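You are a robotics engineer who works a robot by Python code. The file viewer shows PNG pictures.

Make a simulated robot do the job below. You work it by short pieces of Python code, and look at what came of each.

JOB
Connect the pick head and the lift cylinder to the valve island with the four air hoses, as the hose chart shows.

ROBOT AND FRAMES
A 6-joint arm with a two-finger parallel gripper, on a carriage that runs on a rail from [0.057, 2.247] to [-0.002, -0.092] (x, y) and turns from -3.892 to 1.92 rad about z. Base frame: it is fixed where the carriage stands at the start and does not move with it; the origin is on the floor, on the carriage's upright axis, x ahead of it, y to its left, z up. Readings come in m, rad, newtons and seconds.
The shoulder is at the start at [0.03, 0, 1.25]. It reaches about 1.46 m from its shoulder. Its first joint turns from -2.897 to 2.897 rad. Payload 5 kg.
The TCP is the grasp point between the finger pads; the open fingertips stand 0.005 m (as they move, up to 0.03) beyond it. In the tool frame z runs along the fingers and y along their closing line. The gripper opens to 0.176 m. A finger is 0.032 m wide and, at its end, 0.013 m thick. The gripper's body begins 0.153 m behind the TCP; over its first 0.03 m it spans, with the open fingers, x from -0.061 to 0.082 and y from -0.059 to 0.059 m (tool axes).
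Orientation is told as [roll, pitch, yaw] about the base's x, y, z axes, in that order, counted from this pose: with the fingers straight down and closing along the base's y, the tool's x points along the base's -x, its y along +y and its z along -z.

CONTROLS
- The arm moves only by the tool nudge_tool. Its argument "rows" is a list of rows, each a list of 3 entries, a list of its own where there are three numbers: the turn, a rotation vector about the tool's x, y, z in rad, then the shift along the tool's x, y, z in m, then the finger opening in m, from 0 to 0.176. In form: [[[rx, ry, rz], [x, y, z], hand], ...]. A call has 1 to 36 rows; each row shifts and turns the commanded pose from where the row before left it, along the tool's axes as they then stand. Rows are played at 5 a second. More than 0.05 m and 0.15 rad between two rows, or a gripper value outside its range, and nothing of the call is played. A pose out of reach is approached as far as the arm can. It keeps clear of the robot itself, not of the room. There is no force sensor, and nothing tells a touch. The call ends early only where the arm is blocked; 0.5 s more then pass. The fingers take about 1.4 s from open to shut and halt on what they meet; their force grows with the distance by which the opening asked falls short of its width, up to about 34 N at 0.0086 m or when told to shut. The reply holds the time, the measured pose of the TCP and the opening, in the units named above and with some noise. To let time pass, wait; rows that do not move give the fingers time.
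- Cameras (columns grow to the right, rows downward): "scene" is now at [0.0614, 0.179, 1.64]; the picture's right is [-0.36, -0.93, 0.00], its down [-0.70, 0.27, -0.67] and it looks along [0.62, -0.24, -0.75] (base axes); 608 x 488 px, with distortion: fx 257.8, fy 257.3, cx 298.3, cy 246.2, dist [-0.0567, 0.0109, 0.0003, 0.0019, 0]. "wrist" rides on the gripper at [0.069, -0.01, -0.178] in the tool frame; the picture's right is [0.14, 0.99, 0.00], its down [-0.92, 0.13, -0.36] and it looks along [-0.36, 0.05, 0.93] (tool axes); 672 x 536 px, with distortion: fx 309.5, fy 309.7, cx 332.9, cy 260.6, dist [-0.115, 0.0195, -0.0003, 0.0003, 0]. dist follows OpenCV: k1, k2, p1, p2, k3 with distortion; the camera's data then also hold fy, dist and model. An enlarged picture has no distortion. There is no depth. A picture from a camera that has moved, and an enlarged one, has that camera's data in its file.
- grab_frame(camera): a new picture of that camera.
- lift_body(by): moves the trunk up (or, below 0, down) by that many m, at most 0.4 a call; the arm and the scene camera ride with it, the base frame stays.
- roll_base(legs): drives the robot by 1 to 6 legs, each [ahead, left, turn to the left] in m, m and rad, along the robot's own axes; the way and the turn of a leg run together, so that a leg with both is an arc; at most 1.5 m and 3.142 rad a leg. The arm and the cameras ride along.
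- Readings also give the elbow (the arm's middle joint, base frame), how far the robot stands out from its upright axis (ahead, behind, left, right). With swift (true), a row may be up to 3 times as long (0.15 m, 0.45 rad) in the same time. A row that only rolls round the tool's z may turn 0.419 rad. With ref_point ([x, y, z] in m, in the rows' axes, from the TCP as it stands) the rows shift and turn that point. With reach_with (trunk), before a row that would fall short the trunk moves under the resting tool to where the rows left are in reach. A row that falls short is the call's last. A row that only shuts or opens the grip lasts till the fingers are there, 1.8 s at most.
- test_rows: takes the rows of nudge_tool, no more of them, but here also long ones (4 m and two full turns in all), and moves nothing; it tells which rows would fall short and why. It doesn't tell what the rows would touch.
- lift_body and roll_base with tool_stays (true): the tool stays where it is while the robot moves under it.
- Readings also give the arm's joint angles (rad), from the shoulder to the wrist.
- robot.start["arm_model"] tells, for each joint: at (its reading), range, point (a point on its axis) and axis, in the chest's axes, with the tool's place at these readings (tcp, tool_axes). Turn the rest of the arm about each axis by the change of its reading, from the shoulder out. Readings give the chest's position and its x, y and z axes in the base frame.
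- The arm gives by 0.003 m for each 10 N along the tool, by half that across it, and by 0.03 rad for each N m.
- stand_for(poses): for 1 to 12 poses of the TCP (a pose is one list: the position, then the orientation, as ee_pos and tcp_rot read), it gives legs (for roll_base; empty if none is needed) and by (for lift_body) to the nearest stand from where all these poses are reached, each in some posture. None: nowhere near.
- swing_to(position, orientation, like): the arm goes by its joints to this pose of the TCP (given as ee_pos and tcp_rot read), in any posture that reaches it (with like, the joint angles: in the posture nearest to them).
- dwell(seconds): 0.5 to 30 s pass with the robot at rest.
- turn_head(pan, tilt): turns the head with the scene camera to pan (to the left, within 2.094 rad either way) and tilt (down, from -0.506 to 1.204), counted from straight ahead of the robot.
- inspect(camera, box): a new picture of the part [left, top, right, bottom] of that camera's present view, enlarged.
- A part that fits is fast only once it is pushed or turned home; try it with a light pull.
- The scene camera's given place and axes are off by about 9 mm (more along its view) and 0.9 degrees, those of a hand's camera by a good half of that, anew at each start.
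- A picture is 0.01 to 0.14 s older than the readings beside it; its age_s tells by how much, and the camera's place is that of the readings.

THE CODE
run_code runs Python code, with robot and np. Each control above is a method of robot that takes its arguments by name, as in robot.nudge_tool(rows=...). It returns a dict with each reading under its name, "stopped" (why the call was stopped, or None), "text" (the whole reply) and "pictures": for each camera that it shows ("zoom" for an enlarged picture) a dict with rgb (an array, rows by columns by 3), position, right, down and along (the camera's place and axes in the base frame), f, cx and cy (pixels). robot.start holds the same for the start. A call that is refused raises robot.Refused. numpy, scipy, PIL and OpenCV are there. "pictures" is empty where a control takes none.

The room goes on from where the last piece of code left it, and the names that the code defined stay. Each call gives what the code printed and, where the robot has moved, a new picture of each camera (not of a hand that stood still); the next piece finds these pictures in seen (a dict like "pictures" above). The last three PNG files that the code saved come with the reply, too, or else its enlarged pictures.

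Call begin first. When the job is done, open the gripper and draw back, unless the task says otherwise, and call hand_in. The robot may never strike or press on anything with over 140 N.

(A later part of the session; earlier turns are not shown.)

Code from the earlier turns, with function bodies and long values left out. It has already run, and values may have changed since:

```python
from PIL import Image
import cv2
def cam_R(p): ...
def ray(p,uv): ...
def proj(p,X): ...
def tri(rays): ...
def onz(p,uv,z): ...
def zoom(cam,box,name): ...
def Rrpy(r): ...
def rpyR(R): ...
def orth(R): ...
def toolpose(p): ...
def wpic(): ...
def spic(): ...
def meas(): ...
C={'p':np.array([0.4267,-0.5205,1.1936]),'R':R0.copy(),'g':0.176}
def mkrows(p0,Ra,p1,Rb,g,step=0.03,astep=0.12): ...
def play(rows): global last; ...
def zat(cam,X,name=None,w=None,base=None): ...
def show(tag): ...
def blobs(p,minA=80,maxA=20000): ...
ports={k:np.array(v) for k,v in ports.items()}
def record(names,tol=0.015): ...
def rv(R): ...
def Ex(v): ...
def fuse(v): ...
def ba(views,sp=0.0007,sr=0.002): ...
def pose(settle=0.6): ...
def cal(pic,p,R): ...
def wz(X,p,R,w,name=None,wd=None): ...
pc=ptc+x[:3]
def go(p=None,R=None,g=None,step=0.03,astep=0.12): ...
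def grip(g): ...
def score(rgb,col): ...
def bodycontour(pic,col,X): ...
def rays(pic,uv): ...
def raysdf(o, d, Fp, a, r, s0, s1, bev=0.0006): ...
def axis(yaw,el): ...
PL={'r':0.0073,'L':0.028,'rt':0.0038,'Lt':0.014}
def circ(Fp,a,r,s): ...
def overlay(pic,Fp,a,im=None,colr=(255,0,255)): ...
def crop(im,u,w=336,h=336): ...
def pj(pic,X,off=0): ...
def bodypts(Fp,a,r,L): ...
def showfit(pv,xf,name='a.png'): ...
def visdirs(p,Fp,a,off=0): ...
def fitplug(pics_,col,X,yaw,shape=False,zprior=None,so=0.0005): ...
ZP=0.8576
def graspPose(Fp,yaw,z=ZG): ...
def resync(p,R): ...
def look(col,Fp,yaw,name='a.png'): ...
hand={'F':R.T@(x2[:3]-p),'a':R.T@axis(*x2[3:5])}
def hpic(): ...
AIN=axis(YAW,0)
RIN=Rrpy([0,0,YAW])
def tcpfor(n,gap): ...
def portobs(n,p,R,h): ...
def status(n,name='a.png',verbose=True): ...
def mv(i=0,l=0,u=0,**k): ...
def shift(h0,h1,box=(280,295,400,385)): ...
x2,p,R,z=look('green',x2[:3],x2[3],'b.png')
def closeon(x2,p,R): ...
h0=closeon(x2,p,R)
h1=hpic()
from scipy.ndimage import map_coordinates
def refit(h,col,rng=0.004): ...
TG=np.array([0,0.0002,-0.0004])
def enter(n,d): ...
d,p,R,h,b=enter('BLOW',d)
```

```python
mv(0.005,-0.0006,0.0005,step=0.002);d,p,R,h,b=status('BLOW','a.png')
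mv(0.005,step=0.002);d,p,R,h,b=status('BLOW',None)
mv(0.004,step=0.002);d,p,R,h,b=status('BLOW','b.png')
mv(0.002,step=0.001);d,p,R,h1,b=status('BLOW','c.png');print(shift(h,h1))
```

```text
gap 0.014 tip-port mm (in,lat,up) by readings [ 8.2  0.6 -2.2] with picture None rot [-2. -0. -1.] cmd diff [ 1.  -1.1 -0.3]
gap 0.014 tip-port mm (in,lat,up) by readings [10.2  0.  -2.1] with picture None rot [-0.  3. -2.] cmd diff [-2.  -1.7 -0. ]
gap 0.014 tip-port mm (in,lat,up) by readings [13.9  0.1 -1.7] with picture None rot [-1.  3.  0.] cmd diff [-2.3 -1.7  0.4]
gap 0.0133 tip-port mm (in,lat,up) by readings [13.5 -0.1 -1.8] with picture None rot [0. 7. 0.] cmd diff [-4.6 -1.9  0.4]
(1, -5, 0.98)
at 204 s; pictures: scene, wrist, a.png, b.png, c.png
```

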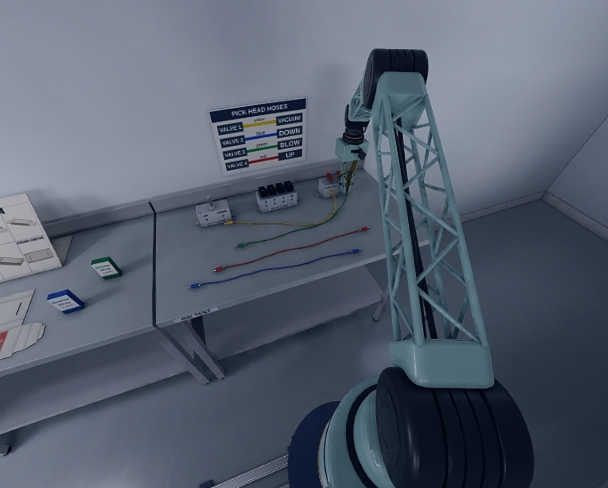

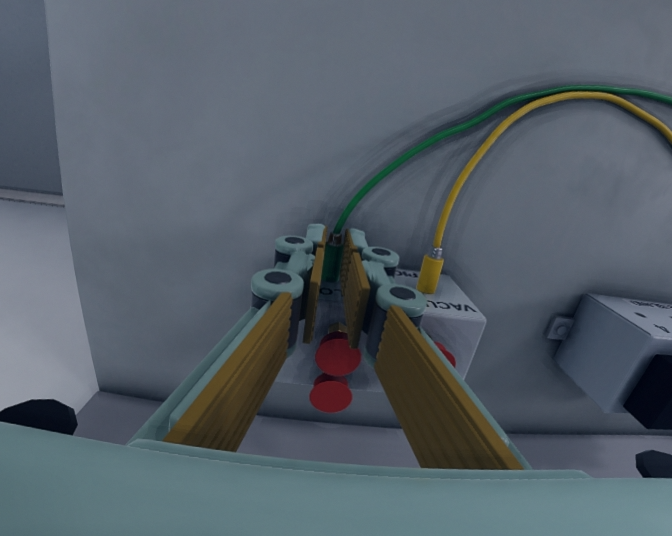

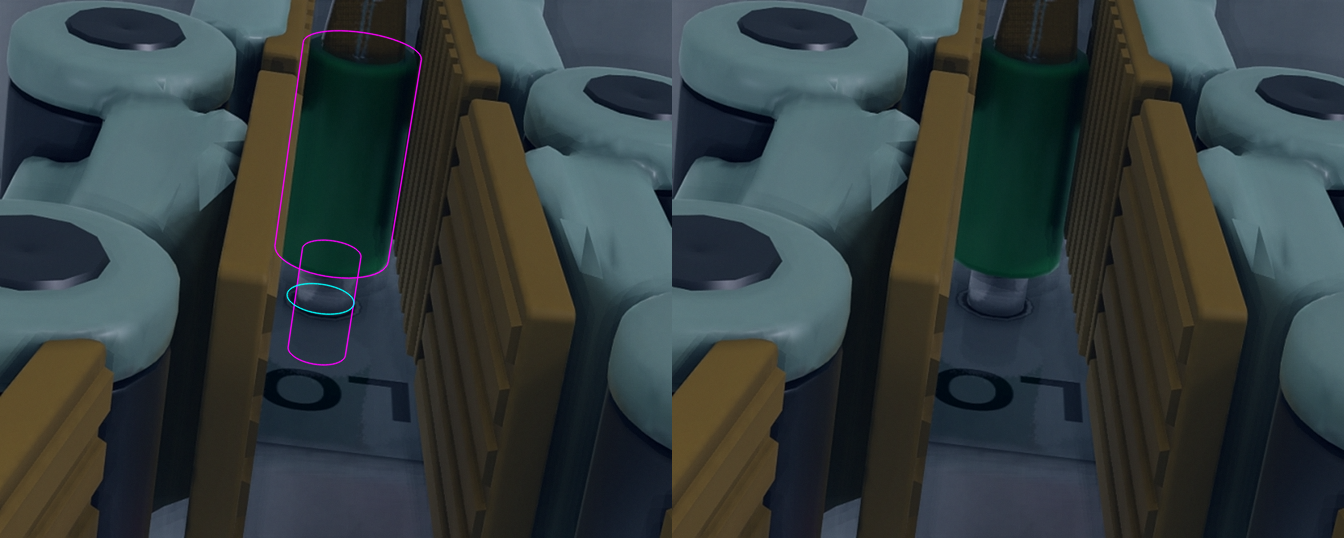

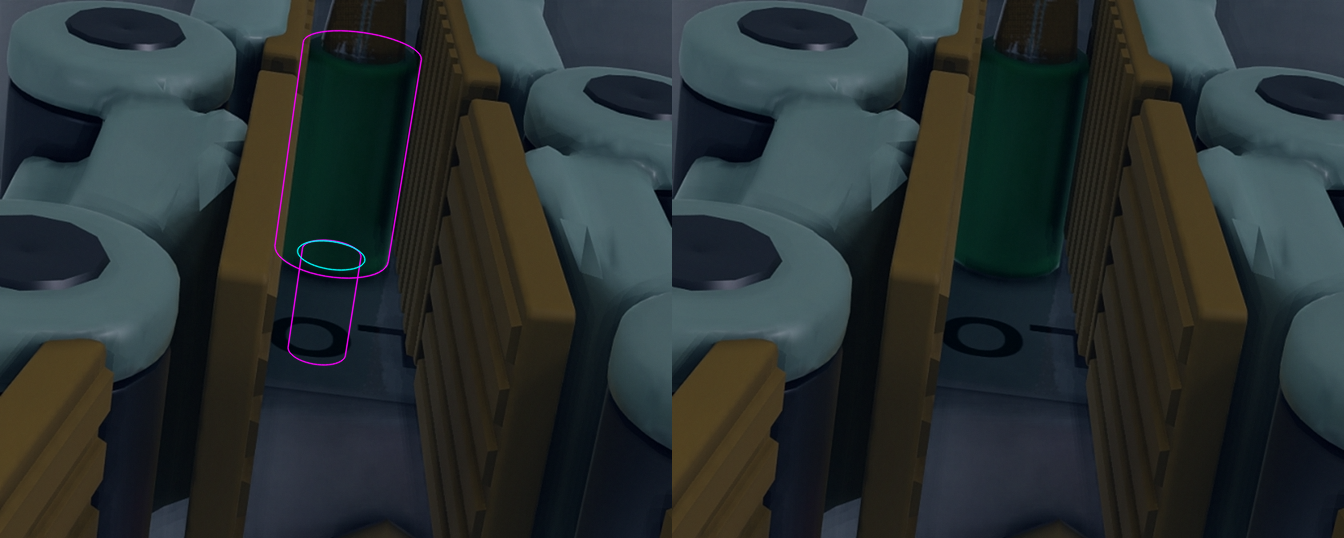

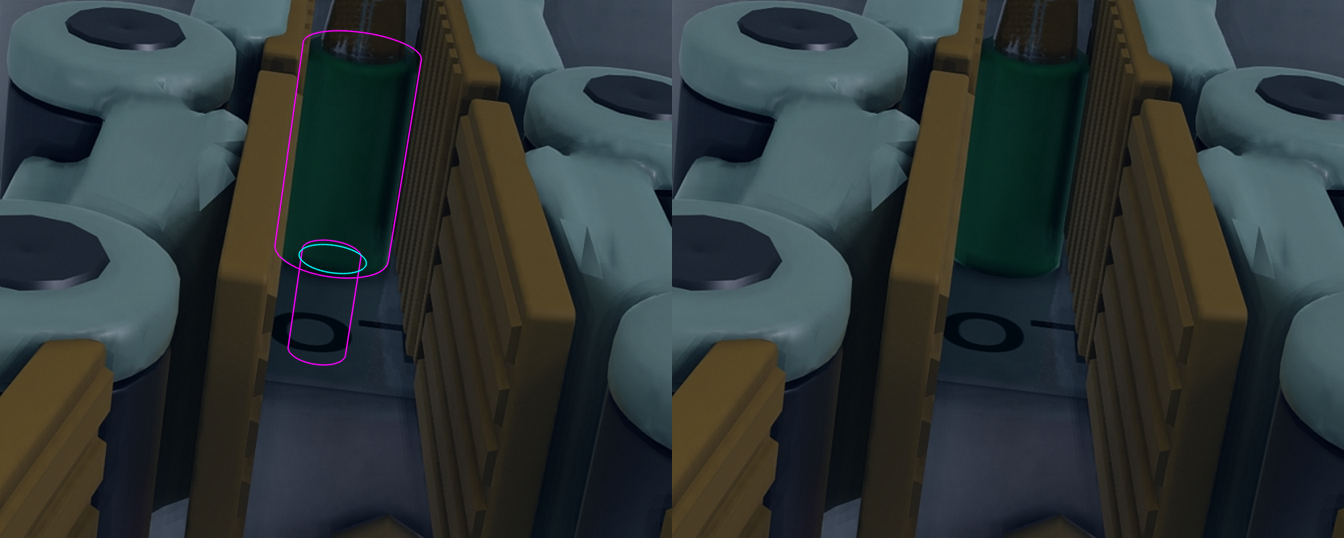

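```python
def pulltest(n,box=(280,295,400,385)):
    d,p,R,href,b=status(n,None,False)
    mv(0.0015,step=0.001);d,p,R,h,b=status(n,None);s1=shift(href,h,box);print('push',s1)
    lag=(C['p']-p)@AIN
    mv(-lag-0.0028,step=0.002);d,p,R,h2,b=status(n,'a.png');s2=shift(h,h2,box);print('pull',s2)
    mv(0.0035,step=0.0015);d,p,R,h3,b=status(n,None);print('back',shift(h,h3,box))
    return abs(s1[1])<=2 and s2[1]<=5
def release(n,g=0.024):
    grip(g);robot.dwell(seconds=0.5)
    mv(-0.003,0,0.02,step=0.008);mv(-0.015,0,0.045,step=0.015)
    p,R,w,r=pose();z=wz(ports[n]-AIN*0.015,p,R,w)
    Image.fromarray(overlay(z,ports[n],AIN)).save('b.png')
if pulltest('BLOW'):
    release('BLOW')
    go([0.80,0.0,1.05],RIN,g=0.176)
    p,R,w,r=pose();top=cal(w,p,R)
```

```text
gap 0.0133 tip-port mm (in,lat,up) by readings [13.6 -0.8 -1.2] with picture None rot [-0. 10. -1.] cmd diff [-6.  -2.5  1.1]
push (0, -1, 0.99)
gap 0.0133 tip-port mm (in,lat,up) by readings [13.8  0.  -1.7] with picture None rot [-1. -6. -1.] cmd diff [ 2.7 -1.8  0.1]
pull (-1, 4, 0.97)
gap 0.0133 tip-port mm (in,lat,up) by readings [13.9 -0.2 -0.5] with picture None rot [-1.  2. -1.] cmd diff [-0.6 -1.9  1.5]
back (-1, 2, 0.97)
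at 217 s; pictures: scene, wrist, a.png, b.png
```

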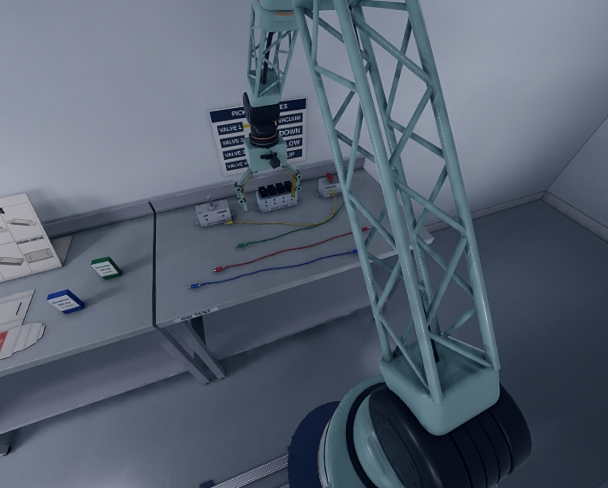

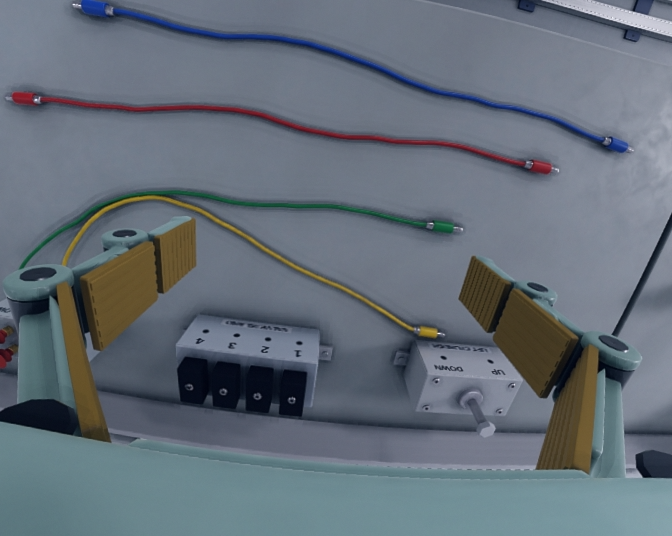

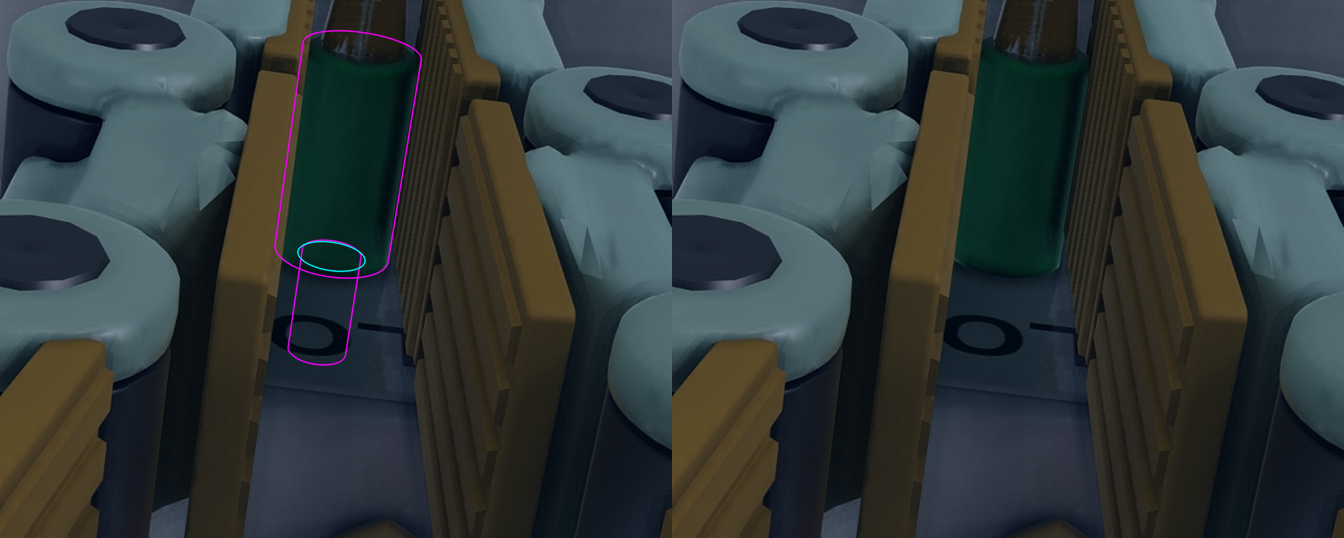

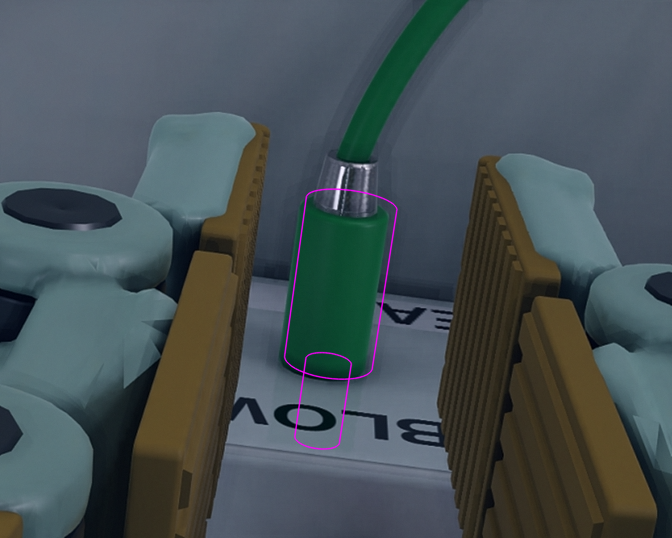

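```python
def rough(pic,a,b):
    A=onz(pic,a,ZP);B=onz(pic,b,ZP);return (A+B)/2,np.arctan2(B[1]-A[1],B[0]-A[0])
Xy,yy=rough(top,(414,330),(443,335));Xg,yg=rough(top,(428,226),(462,230));print(Xy,yy,Xg,yg)
go([0.88,0.12,0.99],RIN);p,R,w,r=pose()
zy=wz(Xy,p,R,w);zg=wz(Xg,p,R,w)
xy=fitplug([zy],'yellow',Xy,yy,zprior=ZP,so=0.0002);xg=fitplug([zg],'green',Xg,yg,zprior=ZP,so=0.0002)
Image.fromarray(np.hstack([overlay(zy,xy[:3],axis(*xy[3:5])),overlay(zg,xg[:3],axis(*xg[3:5]))])).save('a.png')
print('block corner',onz(cal(w,p,R),(0,0),0.85))
```

```text
[0.9739 0.161  0.8576] 1.4678838527409643 [0.8176 0.1465 0.8576] 1.5746812231072251
front [0.9741 0.1703 0.8576] yaw 1.475 el -0.002 r,L [0.007  0.0261] rms px 0.25502721352557267
front [0.8168 0.154  0.8575] yaw 1.544 el -0.007 r,L [0.007  0.0261] rms px 0.29653739866771883
block corner [ 0.7051 -0.2199  0.85  ]
at 219 s; pictures: scene, wrist, a.png
```

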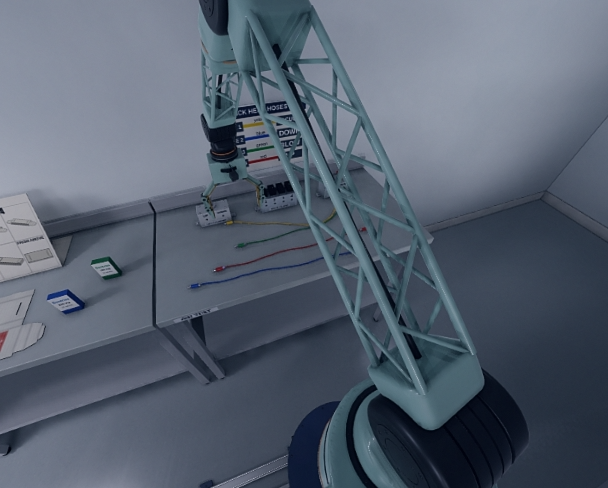

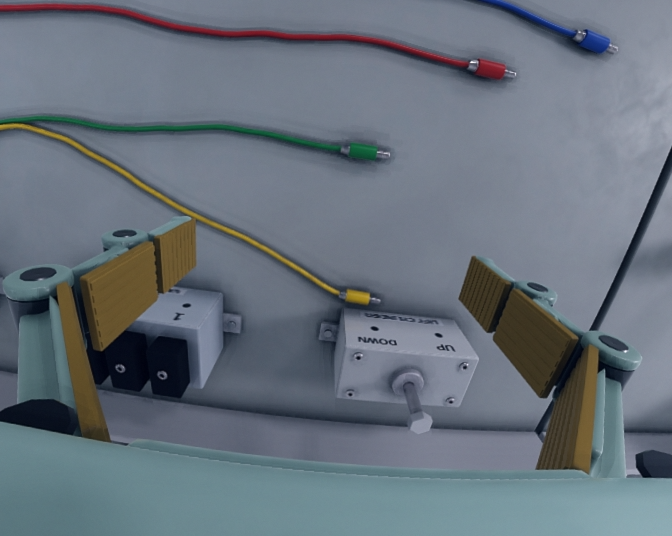

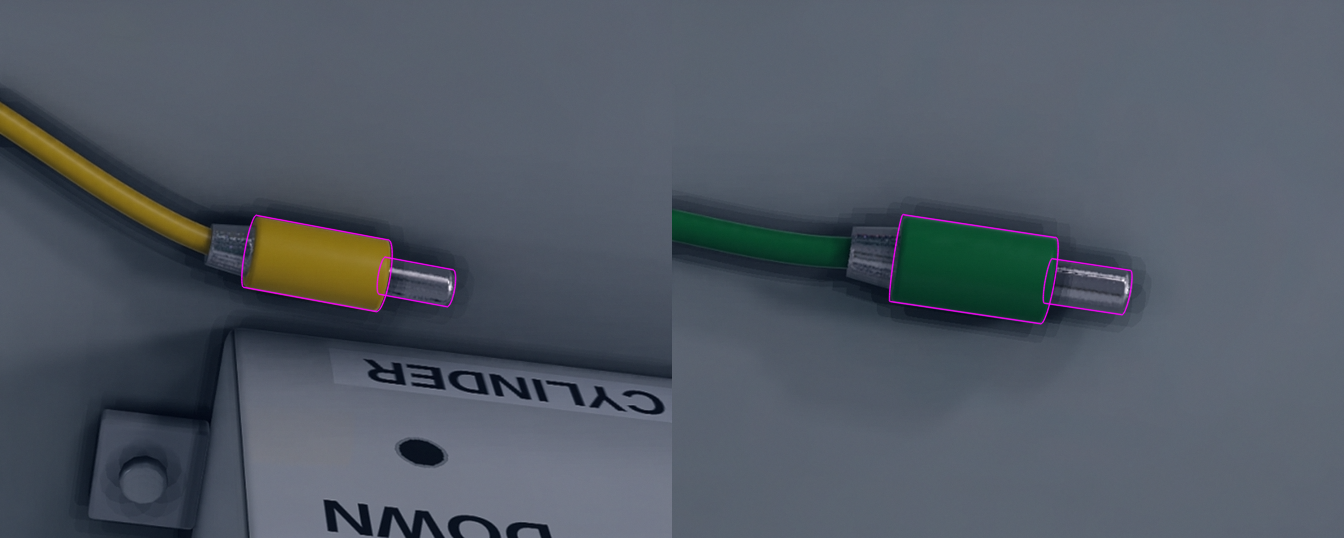

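```python
def descend(col,x1,g=0.03):
    gp,gR=graspPose(x1[:3],x1[3],0.905)
    go(gp+[0,0,0.04],gR,g=g);go(gp,step=0.015)
    for zt in (0.0275,0.0225,0.0225):
        x2,p,R,z=look(col,x1[:3],x1[3],'b.png');x1=x2
        gp,gR=graspPose(x2[:3],x2[3],ZP+zt)
        if zt==0.0225 and abs(p[2]-gp[2])<0.0009 and np.linalg.norm(p-gp)<0.002: return x2,p,R
        dy=rv(gR@R.T)[2]
        go(C['p']+gp-p,Ex([0,0,dy if abs(dy)>0.015 else 0])@C['R'],step=0.006)
    x2,p,R,z=look(col,x1[:3],x1[3],'b.png')
    return x2,p,R
def pick(col,x2,p,R):
    h0=closeon(x2,p,R);refit(h0,col)
    go(C['p']+[0,0,0.025],step=0.008);pose();h1=hpic();refit(h1,col)
    Image.fromarray(np.hstack([overlay(h0,hand['F'],hand['a']),overlay(h1,hand['F'],hand['a'])])).save('a.png')
go([0.83,0.13,1.0],Rrpy([0,0,0.3]),g=0.03)
x2,p,R=descend('green',xg)
pick('green',x2,p,R)
```

```text
front [0.8172 0.1547 0.8573] yaw 1.547 el -0.004 r,L [0.007  0.0261] rms px 0.31010091769704395
tool [0.818  0.13   0.9056] cmd diff [ 1.8 -2.   0.6] plug in tool [-24.7   1.4  48.2] [-1.      0.0036  0.0024]
front [0.8171 0.1549 0.8568] yaw 1.549 el -0.008 r,L [0.007  0.0261] rms px 0.5041115240097376
tool [0.8162 0.1336 0.884 ] cmd diff [ 1.3 -1.1 -0.5] plug in tool [-21.4  -0.5  27.1] [-1.      0.005   0.0059]
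front [0.8169 0.1553 0.8568] yaw 1.547 el -0.005 r,L [0.007  0.0261] rms px 0.4920769073297415
tool [0.8178 0.1329 0.8815] cmd diff [ 2.5 -1.   0.9] plug in tool [-22.3   1.4  24.7] [-1.      0.0044  0.0033]
front [0.8163 0.155  0.857 ] yaw 1.546 el -0.007 r,L [0.007  0.0261] rms px 0.433688419709293
tool [0.8157 0.1331 0.8807] cmd diff [ 1.8 -1.2  1.5] plug in tool [-21.9  -0.   23.7] [-1.      0.0028  0.0054]
closed [0.8157 0.1331 0.8806] 0.0137
hand [-0.0216  0.0004  0.0231]
refit dx mm 0.30 (0.21)
refit dx mm -0.00 (0.22)
at 233 s; pictures: scene, wrist, b.png, a.png
```

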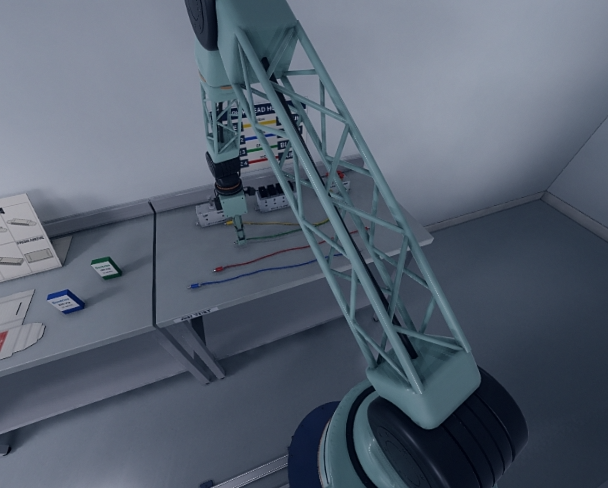

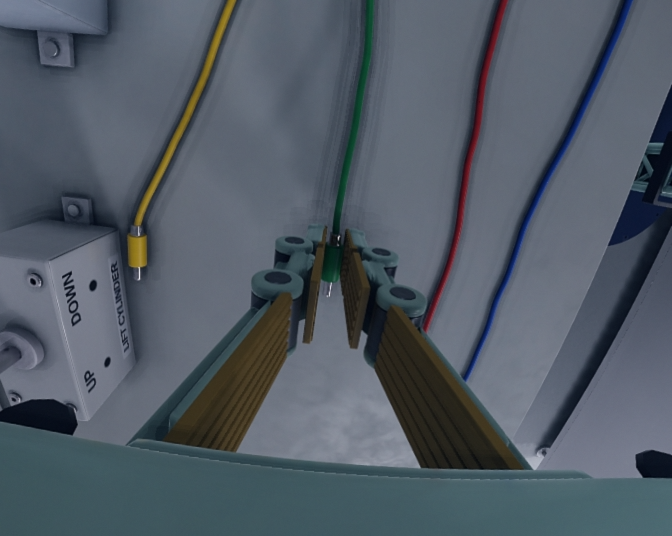

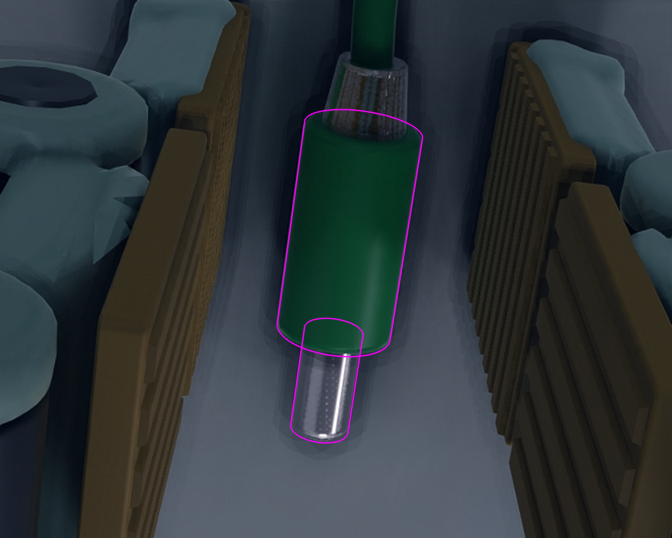

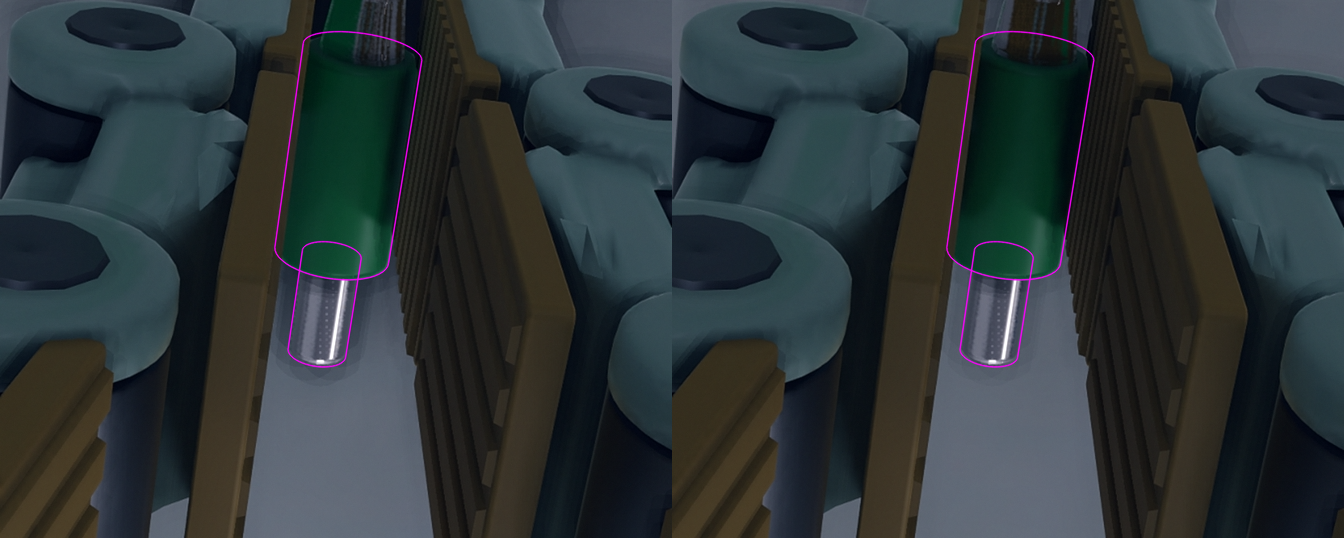

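```python
TG=np.array([0,0.0001,-0.0009])
go([0.85,0.06,0.92],Rrpy([0,0,0.9]),step=0.012,astep=0.08)
go([0.88,-0.04,0.92],Rrpy([0,0,0.3]),step=0.012,astep=0.08)
go(tcpfor('3',0.03)+[0,0,0.002],RIN,step=0.012,astep=0.08)
go(tcpfor('3',0.014)+[0,0.001,-0.002],step=0.008)
d,p,R,h,b=status('3');refit(h,'green')
```

```text
gap 0.0139 tip-port mm (in,lat,up) by readings [-10.8   1.5   0.4] with picture [-11.3   1.4   0.1] rot [-3. -4. -1.] cmd diff [3.1 0.5 2.2]
refit dx mm 0.10 (0.20)
at 241 s; pictures: scene, wrist, a.png
```

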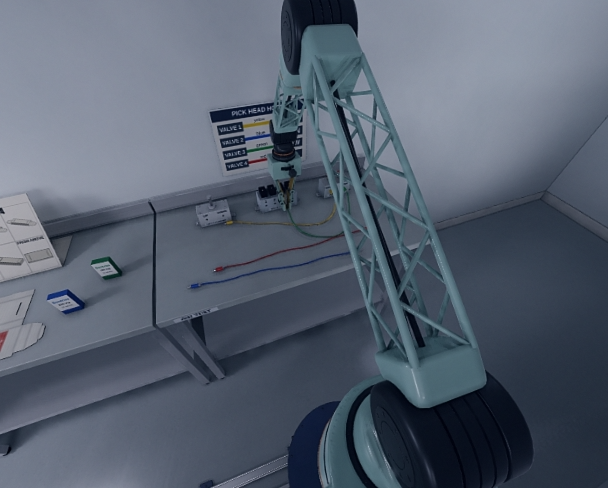

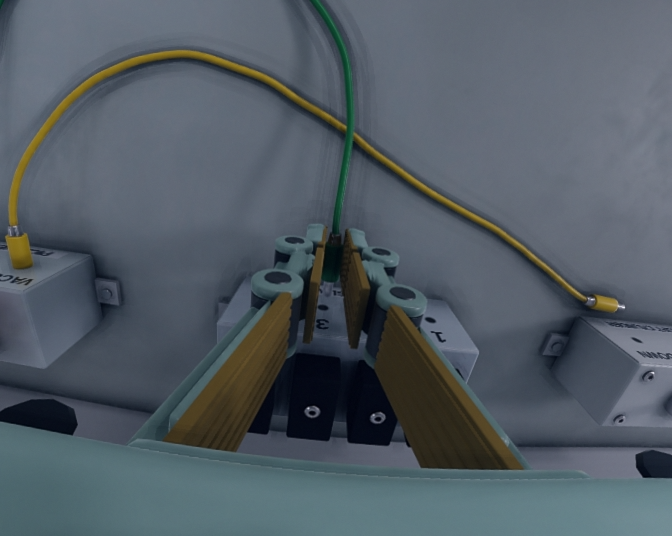

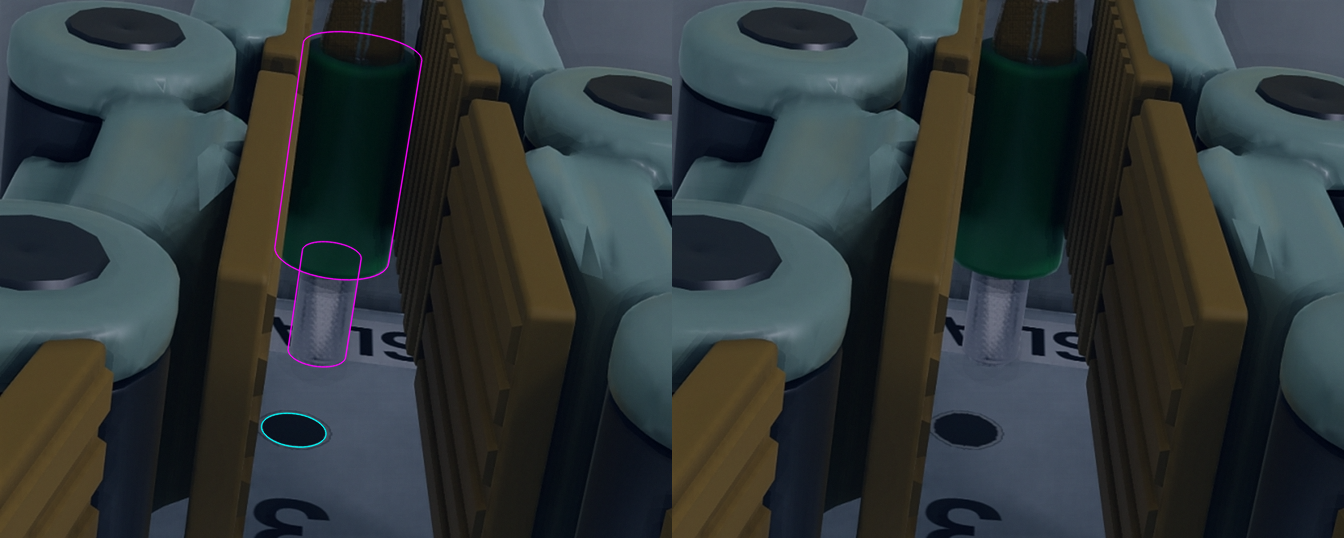

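```python
d,p,R,h,b=enter('3',d)
```

```text
gap 0.0139 tip-port mm (in,lat,up) by readings [-8.1  0.8 -1.1] with picture [-7.4 -0.5 -0.8] rot [-3. -3. -2.] cmd diff [1.7 1.2 1.8]
gap 0.0139 tip-port mm (in,lat,up) by readings [ 0.4 -1.9 -3.1] with picture None rot [-3.  4. -2.] cmd diff [-0.1 -1.7  0.1]
at 244 s; pictures: scene, wrist, a.png, b.png
```

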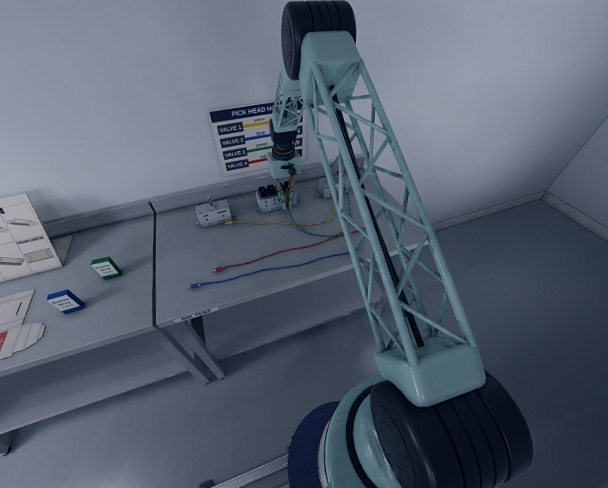

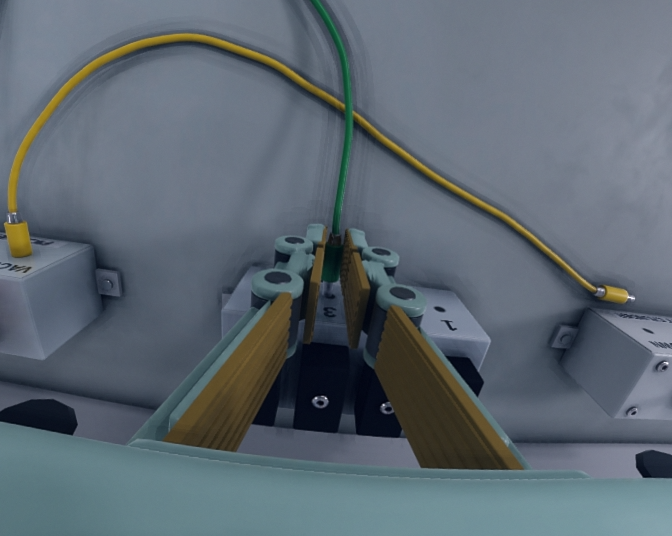

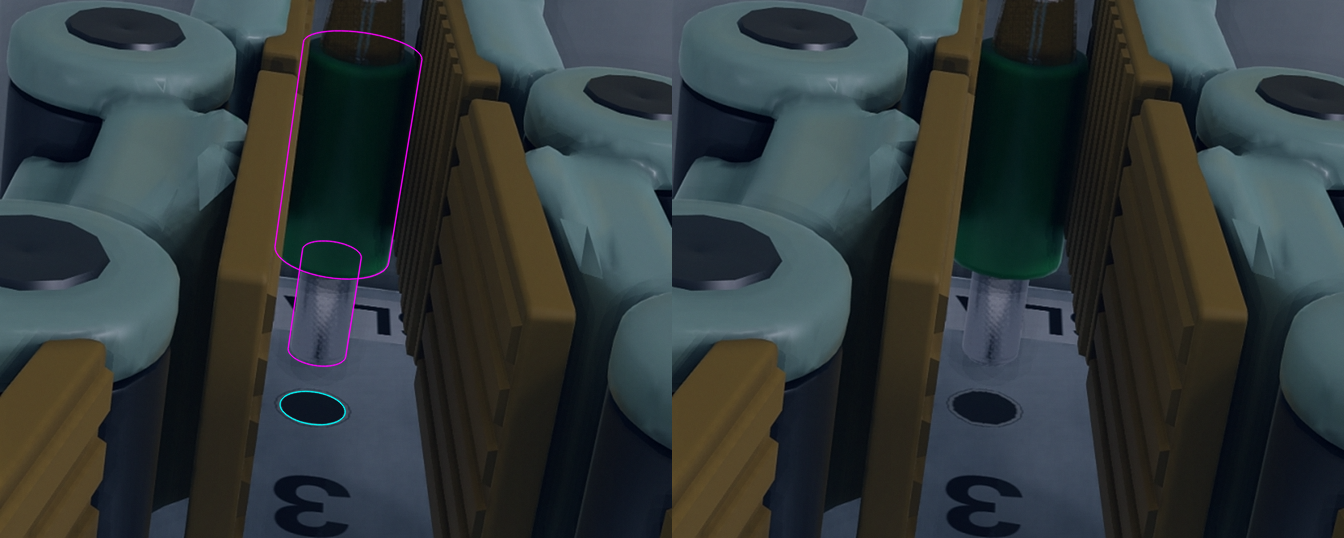

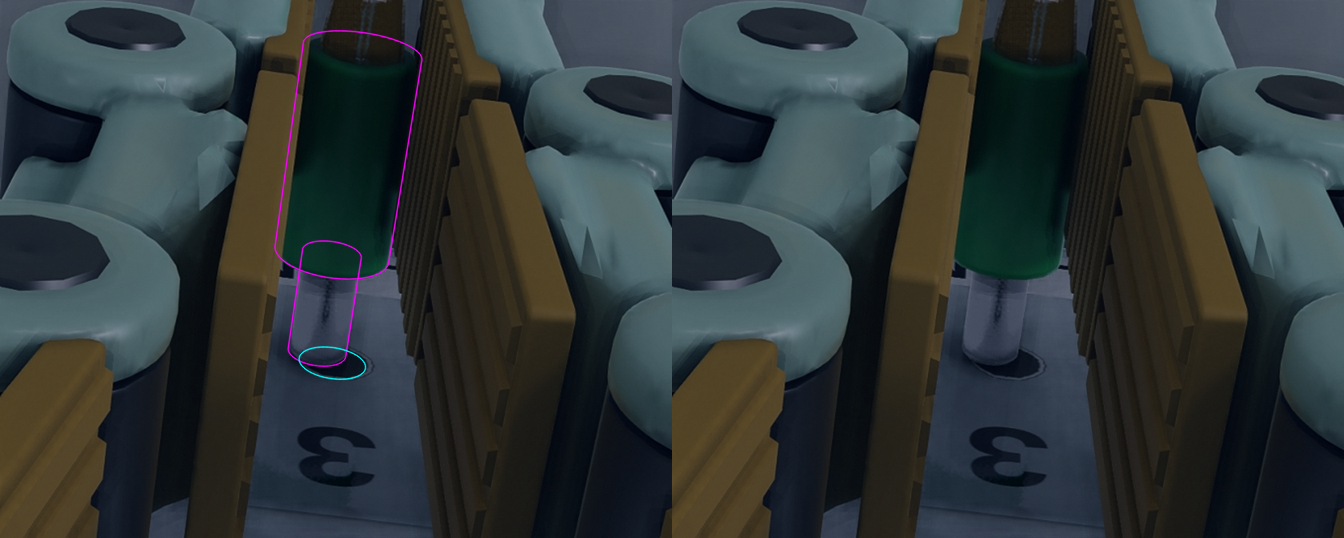

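```python
def portobs(n,p,R,h):
    q=cal(h,p,R);u=pj(q,ports[n][None])[0]
    g=cv2.GaussianBlur(cv2.cvtColor(h['rgb'],cv2.COLOR_RGB2GRAY).astype(np.float32),(0,0),0.8);g=np.log(g+8)
    ci=pj(q,circ(ports[n],AIN,0.0038,0));co=pj(q,circ(ports[n],AIN,0.0044,0))
    hull=cv2.convexHull(pj(h,np.vstack([circ(hand['F'],hand['a'],0.0039,0),circ(hand['F'],hand['a'],0.0039,PL['Lt'])])).astype(np.float32))
    M=np.zeros(g.shape,np.uint8);cv2.fillConvexPoly(M,hull.astype(np.int32),1)
    best=(-1,0,0)
    def ev(du,dv):
        a=ci+[du,dv];b=co+[du,dv]
        if b[:,1].max()>=g.shape[0]-1: return -1
        vis=M[a[:,1].astype(int),a[:,0].astype(int)]==0
        if vis.sum()<16: return -1
        e=map_coordinates(g,[b[:,1],b[:,0]],order=1)-map_coordinates(g,[a[:,1],a[:,0]],order=1)
        return np.clip(e[vis],-1,0.8).sum()/(vis.sum()+6)
    best=max((ev(du,dv),du,dv) for du in range(-22,23,2) for dv in range(-22,23,2))
    _,u0,v0=best
    best=max((ev(du,dv),du,dv) for du in u0+np.arange(-2,2.1,0.5) for dv in v0+np.arange(-2,2.1,0.5))
    if best[0]<0.22: return u,None
    return u,(u[0]+best[1],u[1]+best[2],best[0])
mv(-0.004,0,0,step=0.002);d,p,R,h,b=status('3','a.png');print(b)
mv(0,TG[1]-d[1],TG[2]-d[2]);d,p,R,h,b=status('3','b.png');print(b)
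```

```text
gap 0.0139 tip-port mm (in,lat,up) by readings [-0.9 -2.4 -1.1] with picture [-0.8 -1.9 -1.1] rot [-5. -2. -1.] cmd diff [ 2.5 -2.3  1.8]
(np.float64(331.0615053752724), np.float64(363.2536398528433), np.float64(0.6045750209263393))
gap 0.0139 tip-port mm (in,lat,up) by readings [-0.4 -0.5 -0.7] with picture [-0.7  0.1 -0.8] rot [-5. -2. -0.] cmd diff [ 2.9 -2.4  2.1]
(np.float64(314.78264562844316), np.float64(359.8527335526627), np.float64(0.6236768780332623))
at 246 s; pictures: scene, wrist, a.png, b.png
```

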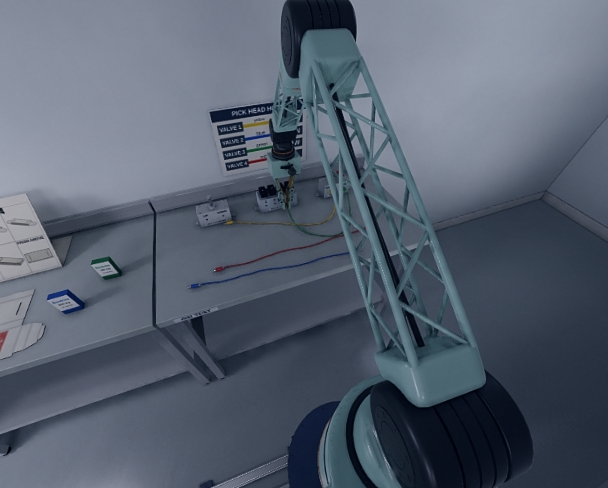

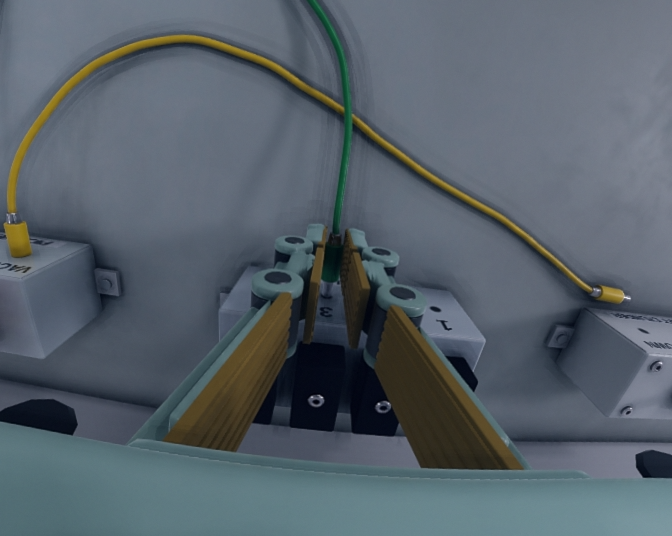

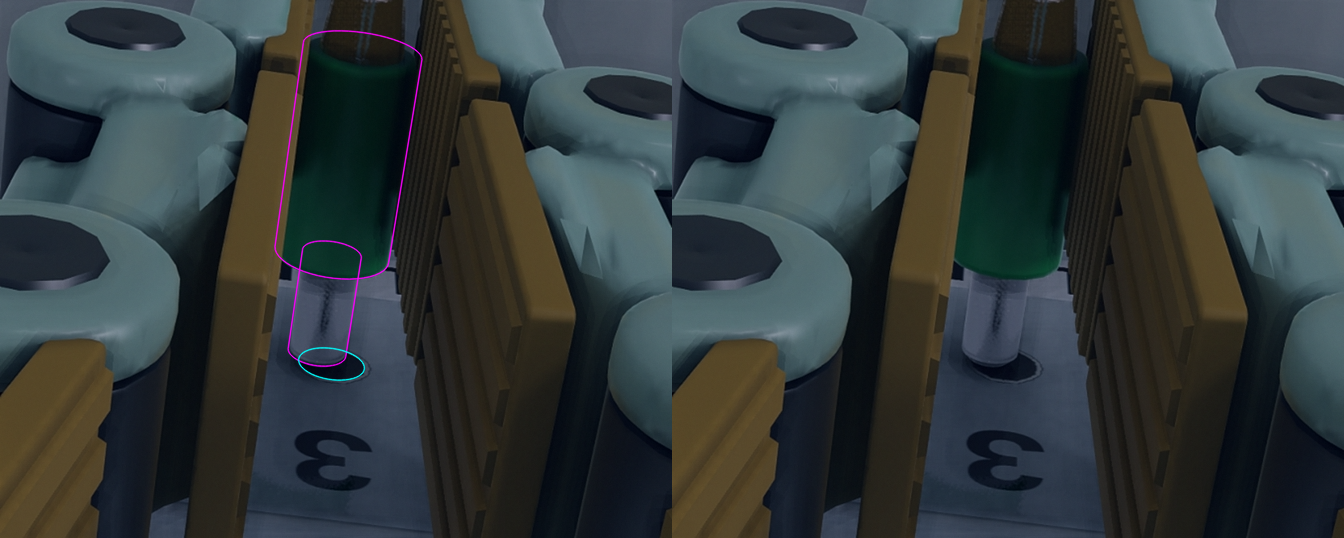

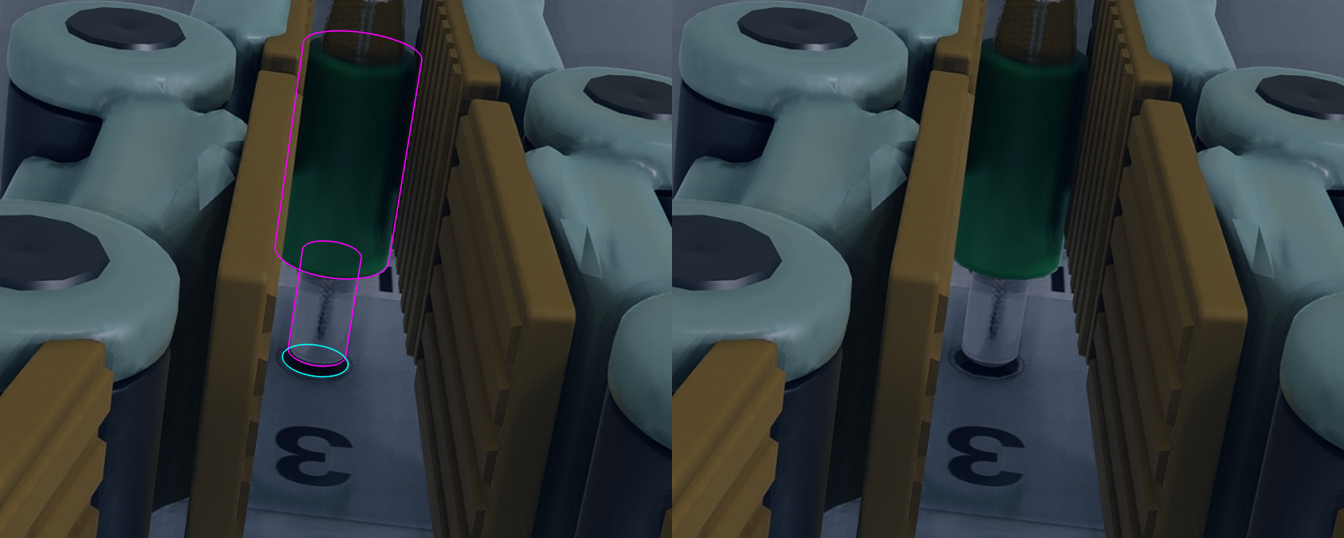

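```python
mv(0.004,0,0.0003,step=0.002);d,p,R,h,b=status('3','a.png')
```

```text
gap 0.0139 tip-port mm (in,lat,up) by readings [ 2.3  0.  -0.5] with picture None rot [-4. -1. -1.] cmd diff [ 1.6 -1.9  2. ]
at 248 s; pictures: scene, wrist, a.png
```

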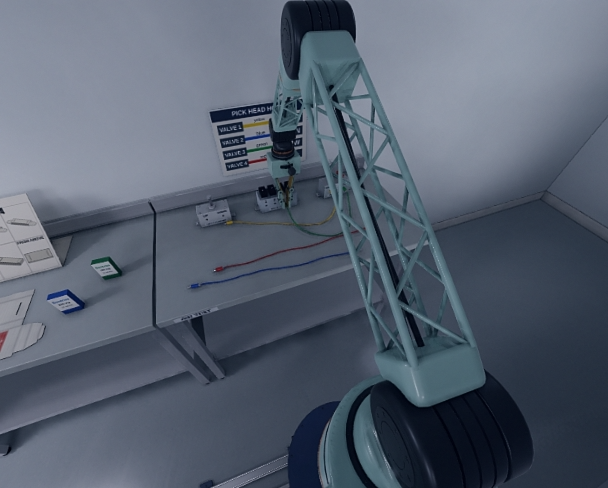

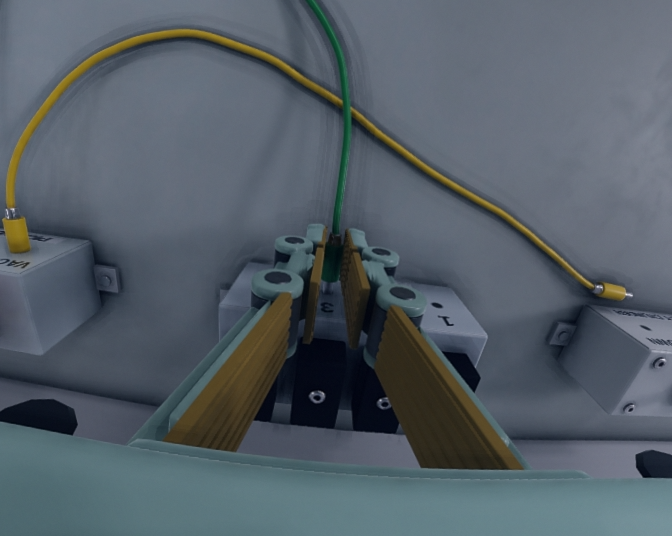

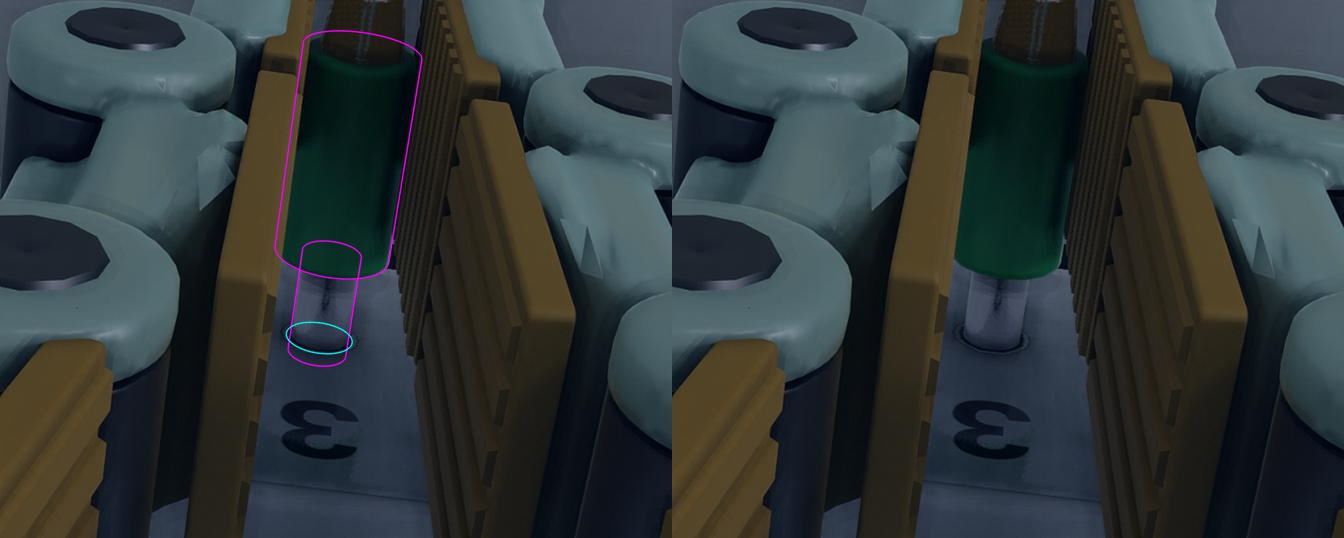

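```python
def home(n,d):
    mv(0.007-d[0],step=0.002);d,p,R,h,b=status(n,None)
    if d[0]<0.004: print('not advancing');return False
    mv(0.005,step=0.002);d,p,R,h,b=status(n,None)
    mv(0.004,step=0.002);d,p,R,h,b=status(n,'b.png')
    for k in range(3):
        mv(0.002,step=0.001);d,p,R,h1,b=status(n,'c.png');s=shift(h,h1);print(s);h=h1
        if d[0]>0.0128 and s[1]>-7: return True
    return False
print(home('3',d))
```

```text
gap 0.0139 tip-port mm (in,lat,up) by readings [ 6.2  0.2 -0.3] with picture None rot [-4.  2. -1.] cmd diff [ 0.9 -1.7  2.3]
gap 0.0139 tip-port mm (in,lat,up) by readings [ 8.4 -0.5 -0.7] with picture [9.8 1.9 0.1] rot [-1.  5. -1.] cmd diff [-1.8 -2.4  2.1]
gap 0.0139 tip-port mm (in,lat,up) by readings [13.  -0.4 -1.1] with picture [10.9  2.  -2. ] rot [-4.  6. -1.] cmd diff [-1.2 -2.2  1.6]
gap 0.0137 tip-port mm (in,lat,up) by readings [14.1  0.1 -1. ] with picture [11.7  2.  -2. ] rot [-2.  8. -1.] cmd diff [-2.  -1.8  1.9]
(2, -9, 0.98)
gap 0.0137 tip-port mm (in,lat,up) by readings [14.5  0.1 -0.7] with picture [11.6  2.1 -2. ] rot [-2. 11. -1.] cmd diff [-3.5 -1.7  2.2]
(0, -1, 0.99)
gap 0.0137 tip-port mm (in,lat,up) by readings [14.2  0.  -0.3] with picture [11.3  2.  -1.5] rot [-2. 13. -1.] cmd diff [-5.8 -1.7  2.7]
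(0, -1, 0.98)
False
at 256 s; pictures: scene, wrist, b.png, c.png
```

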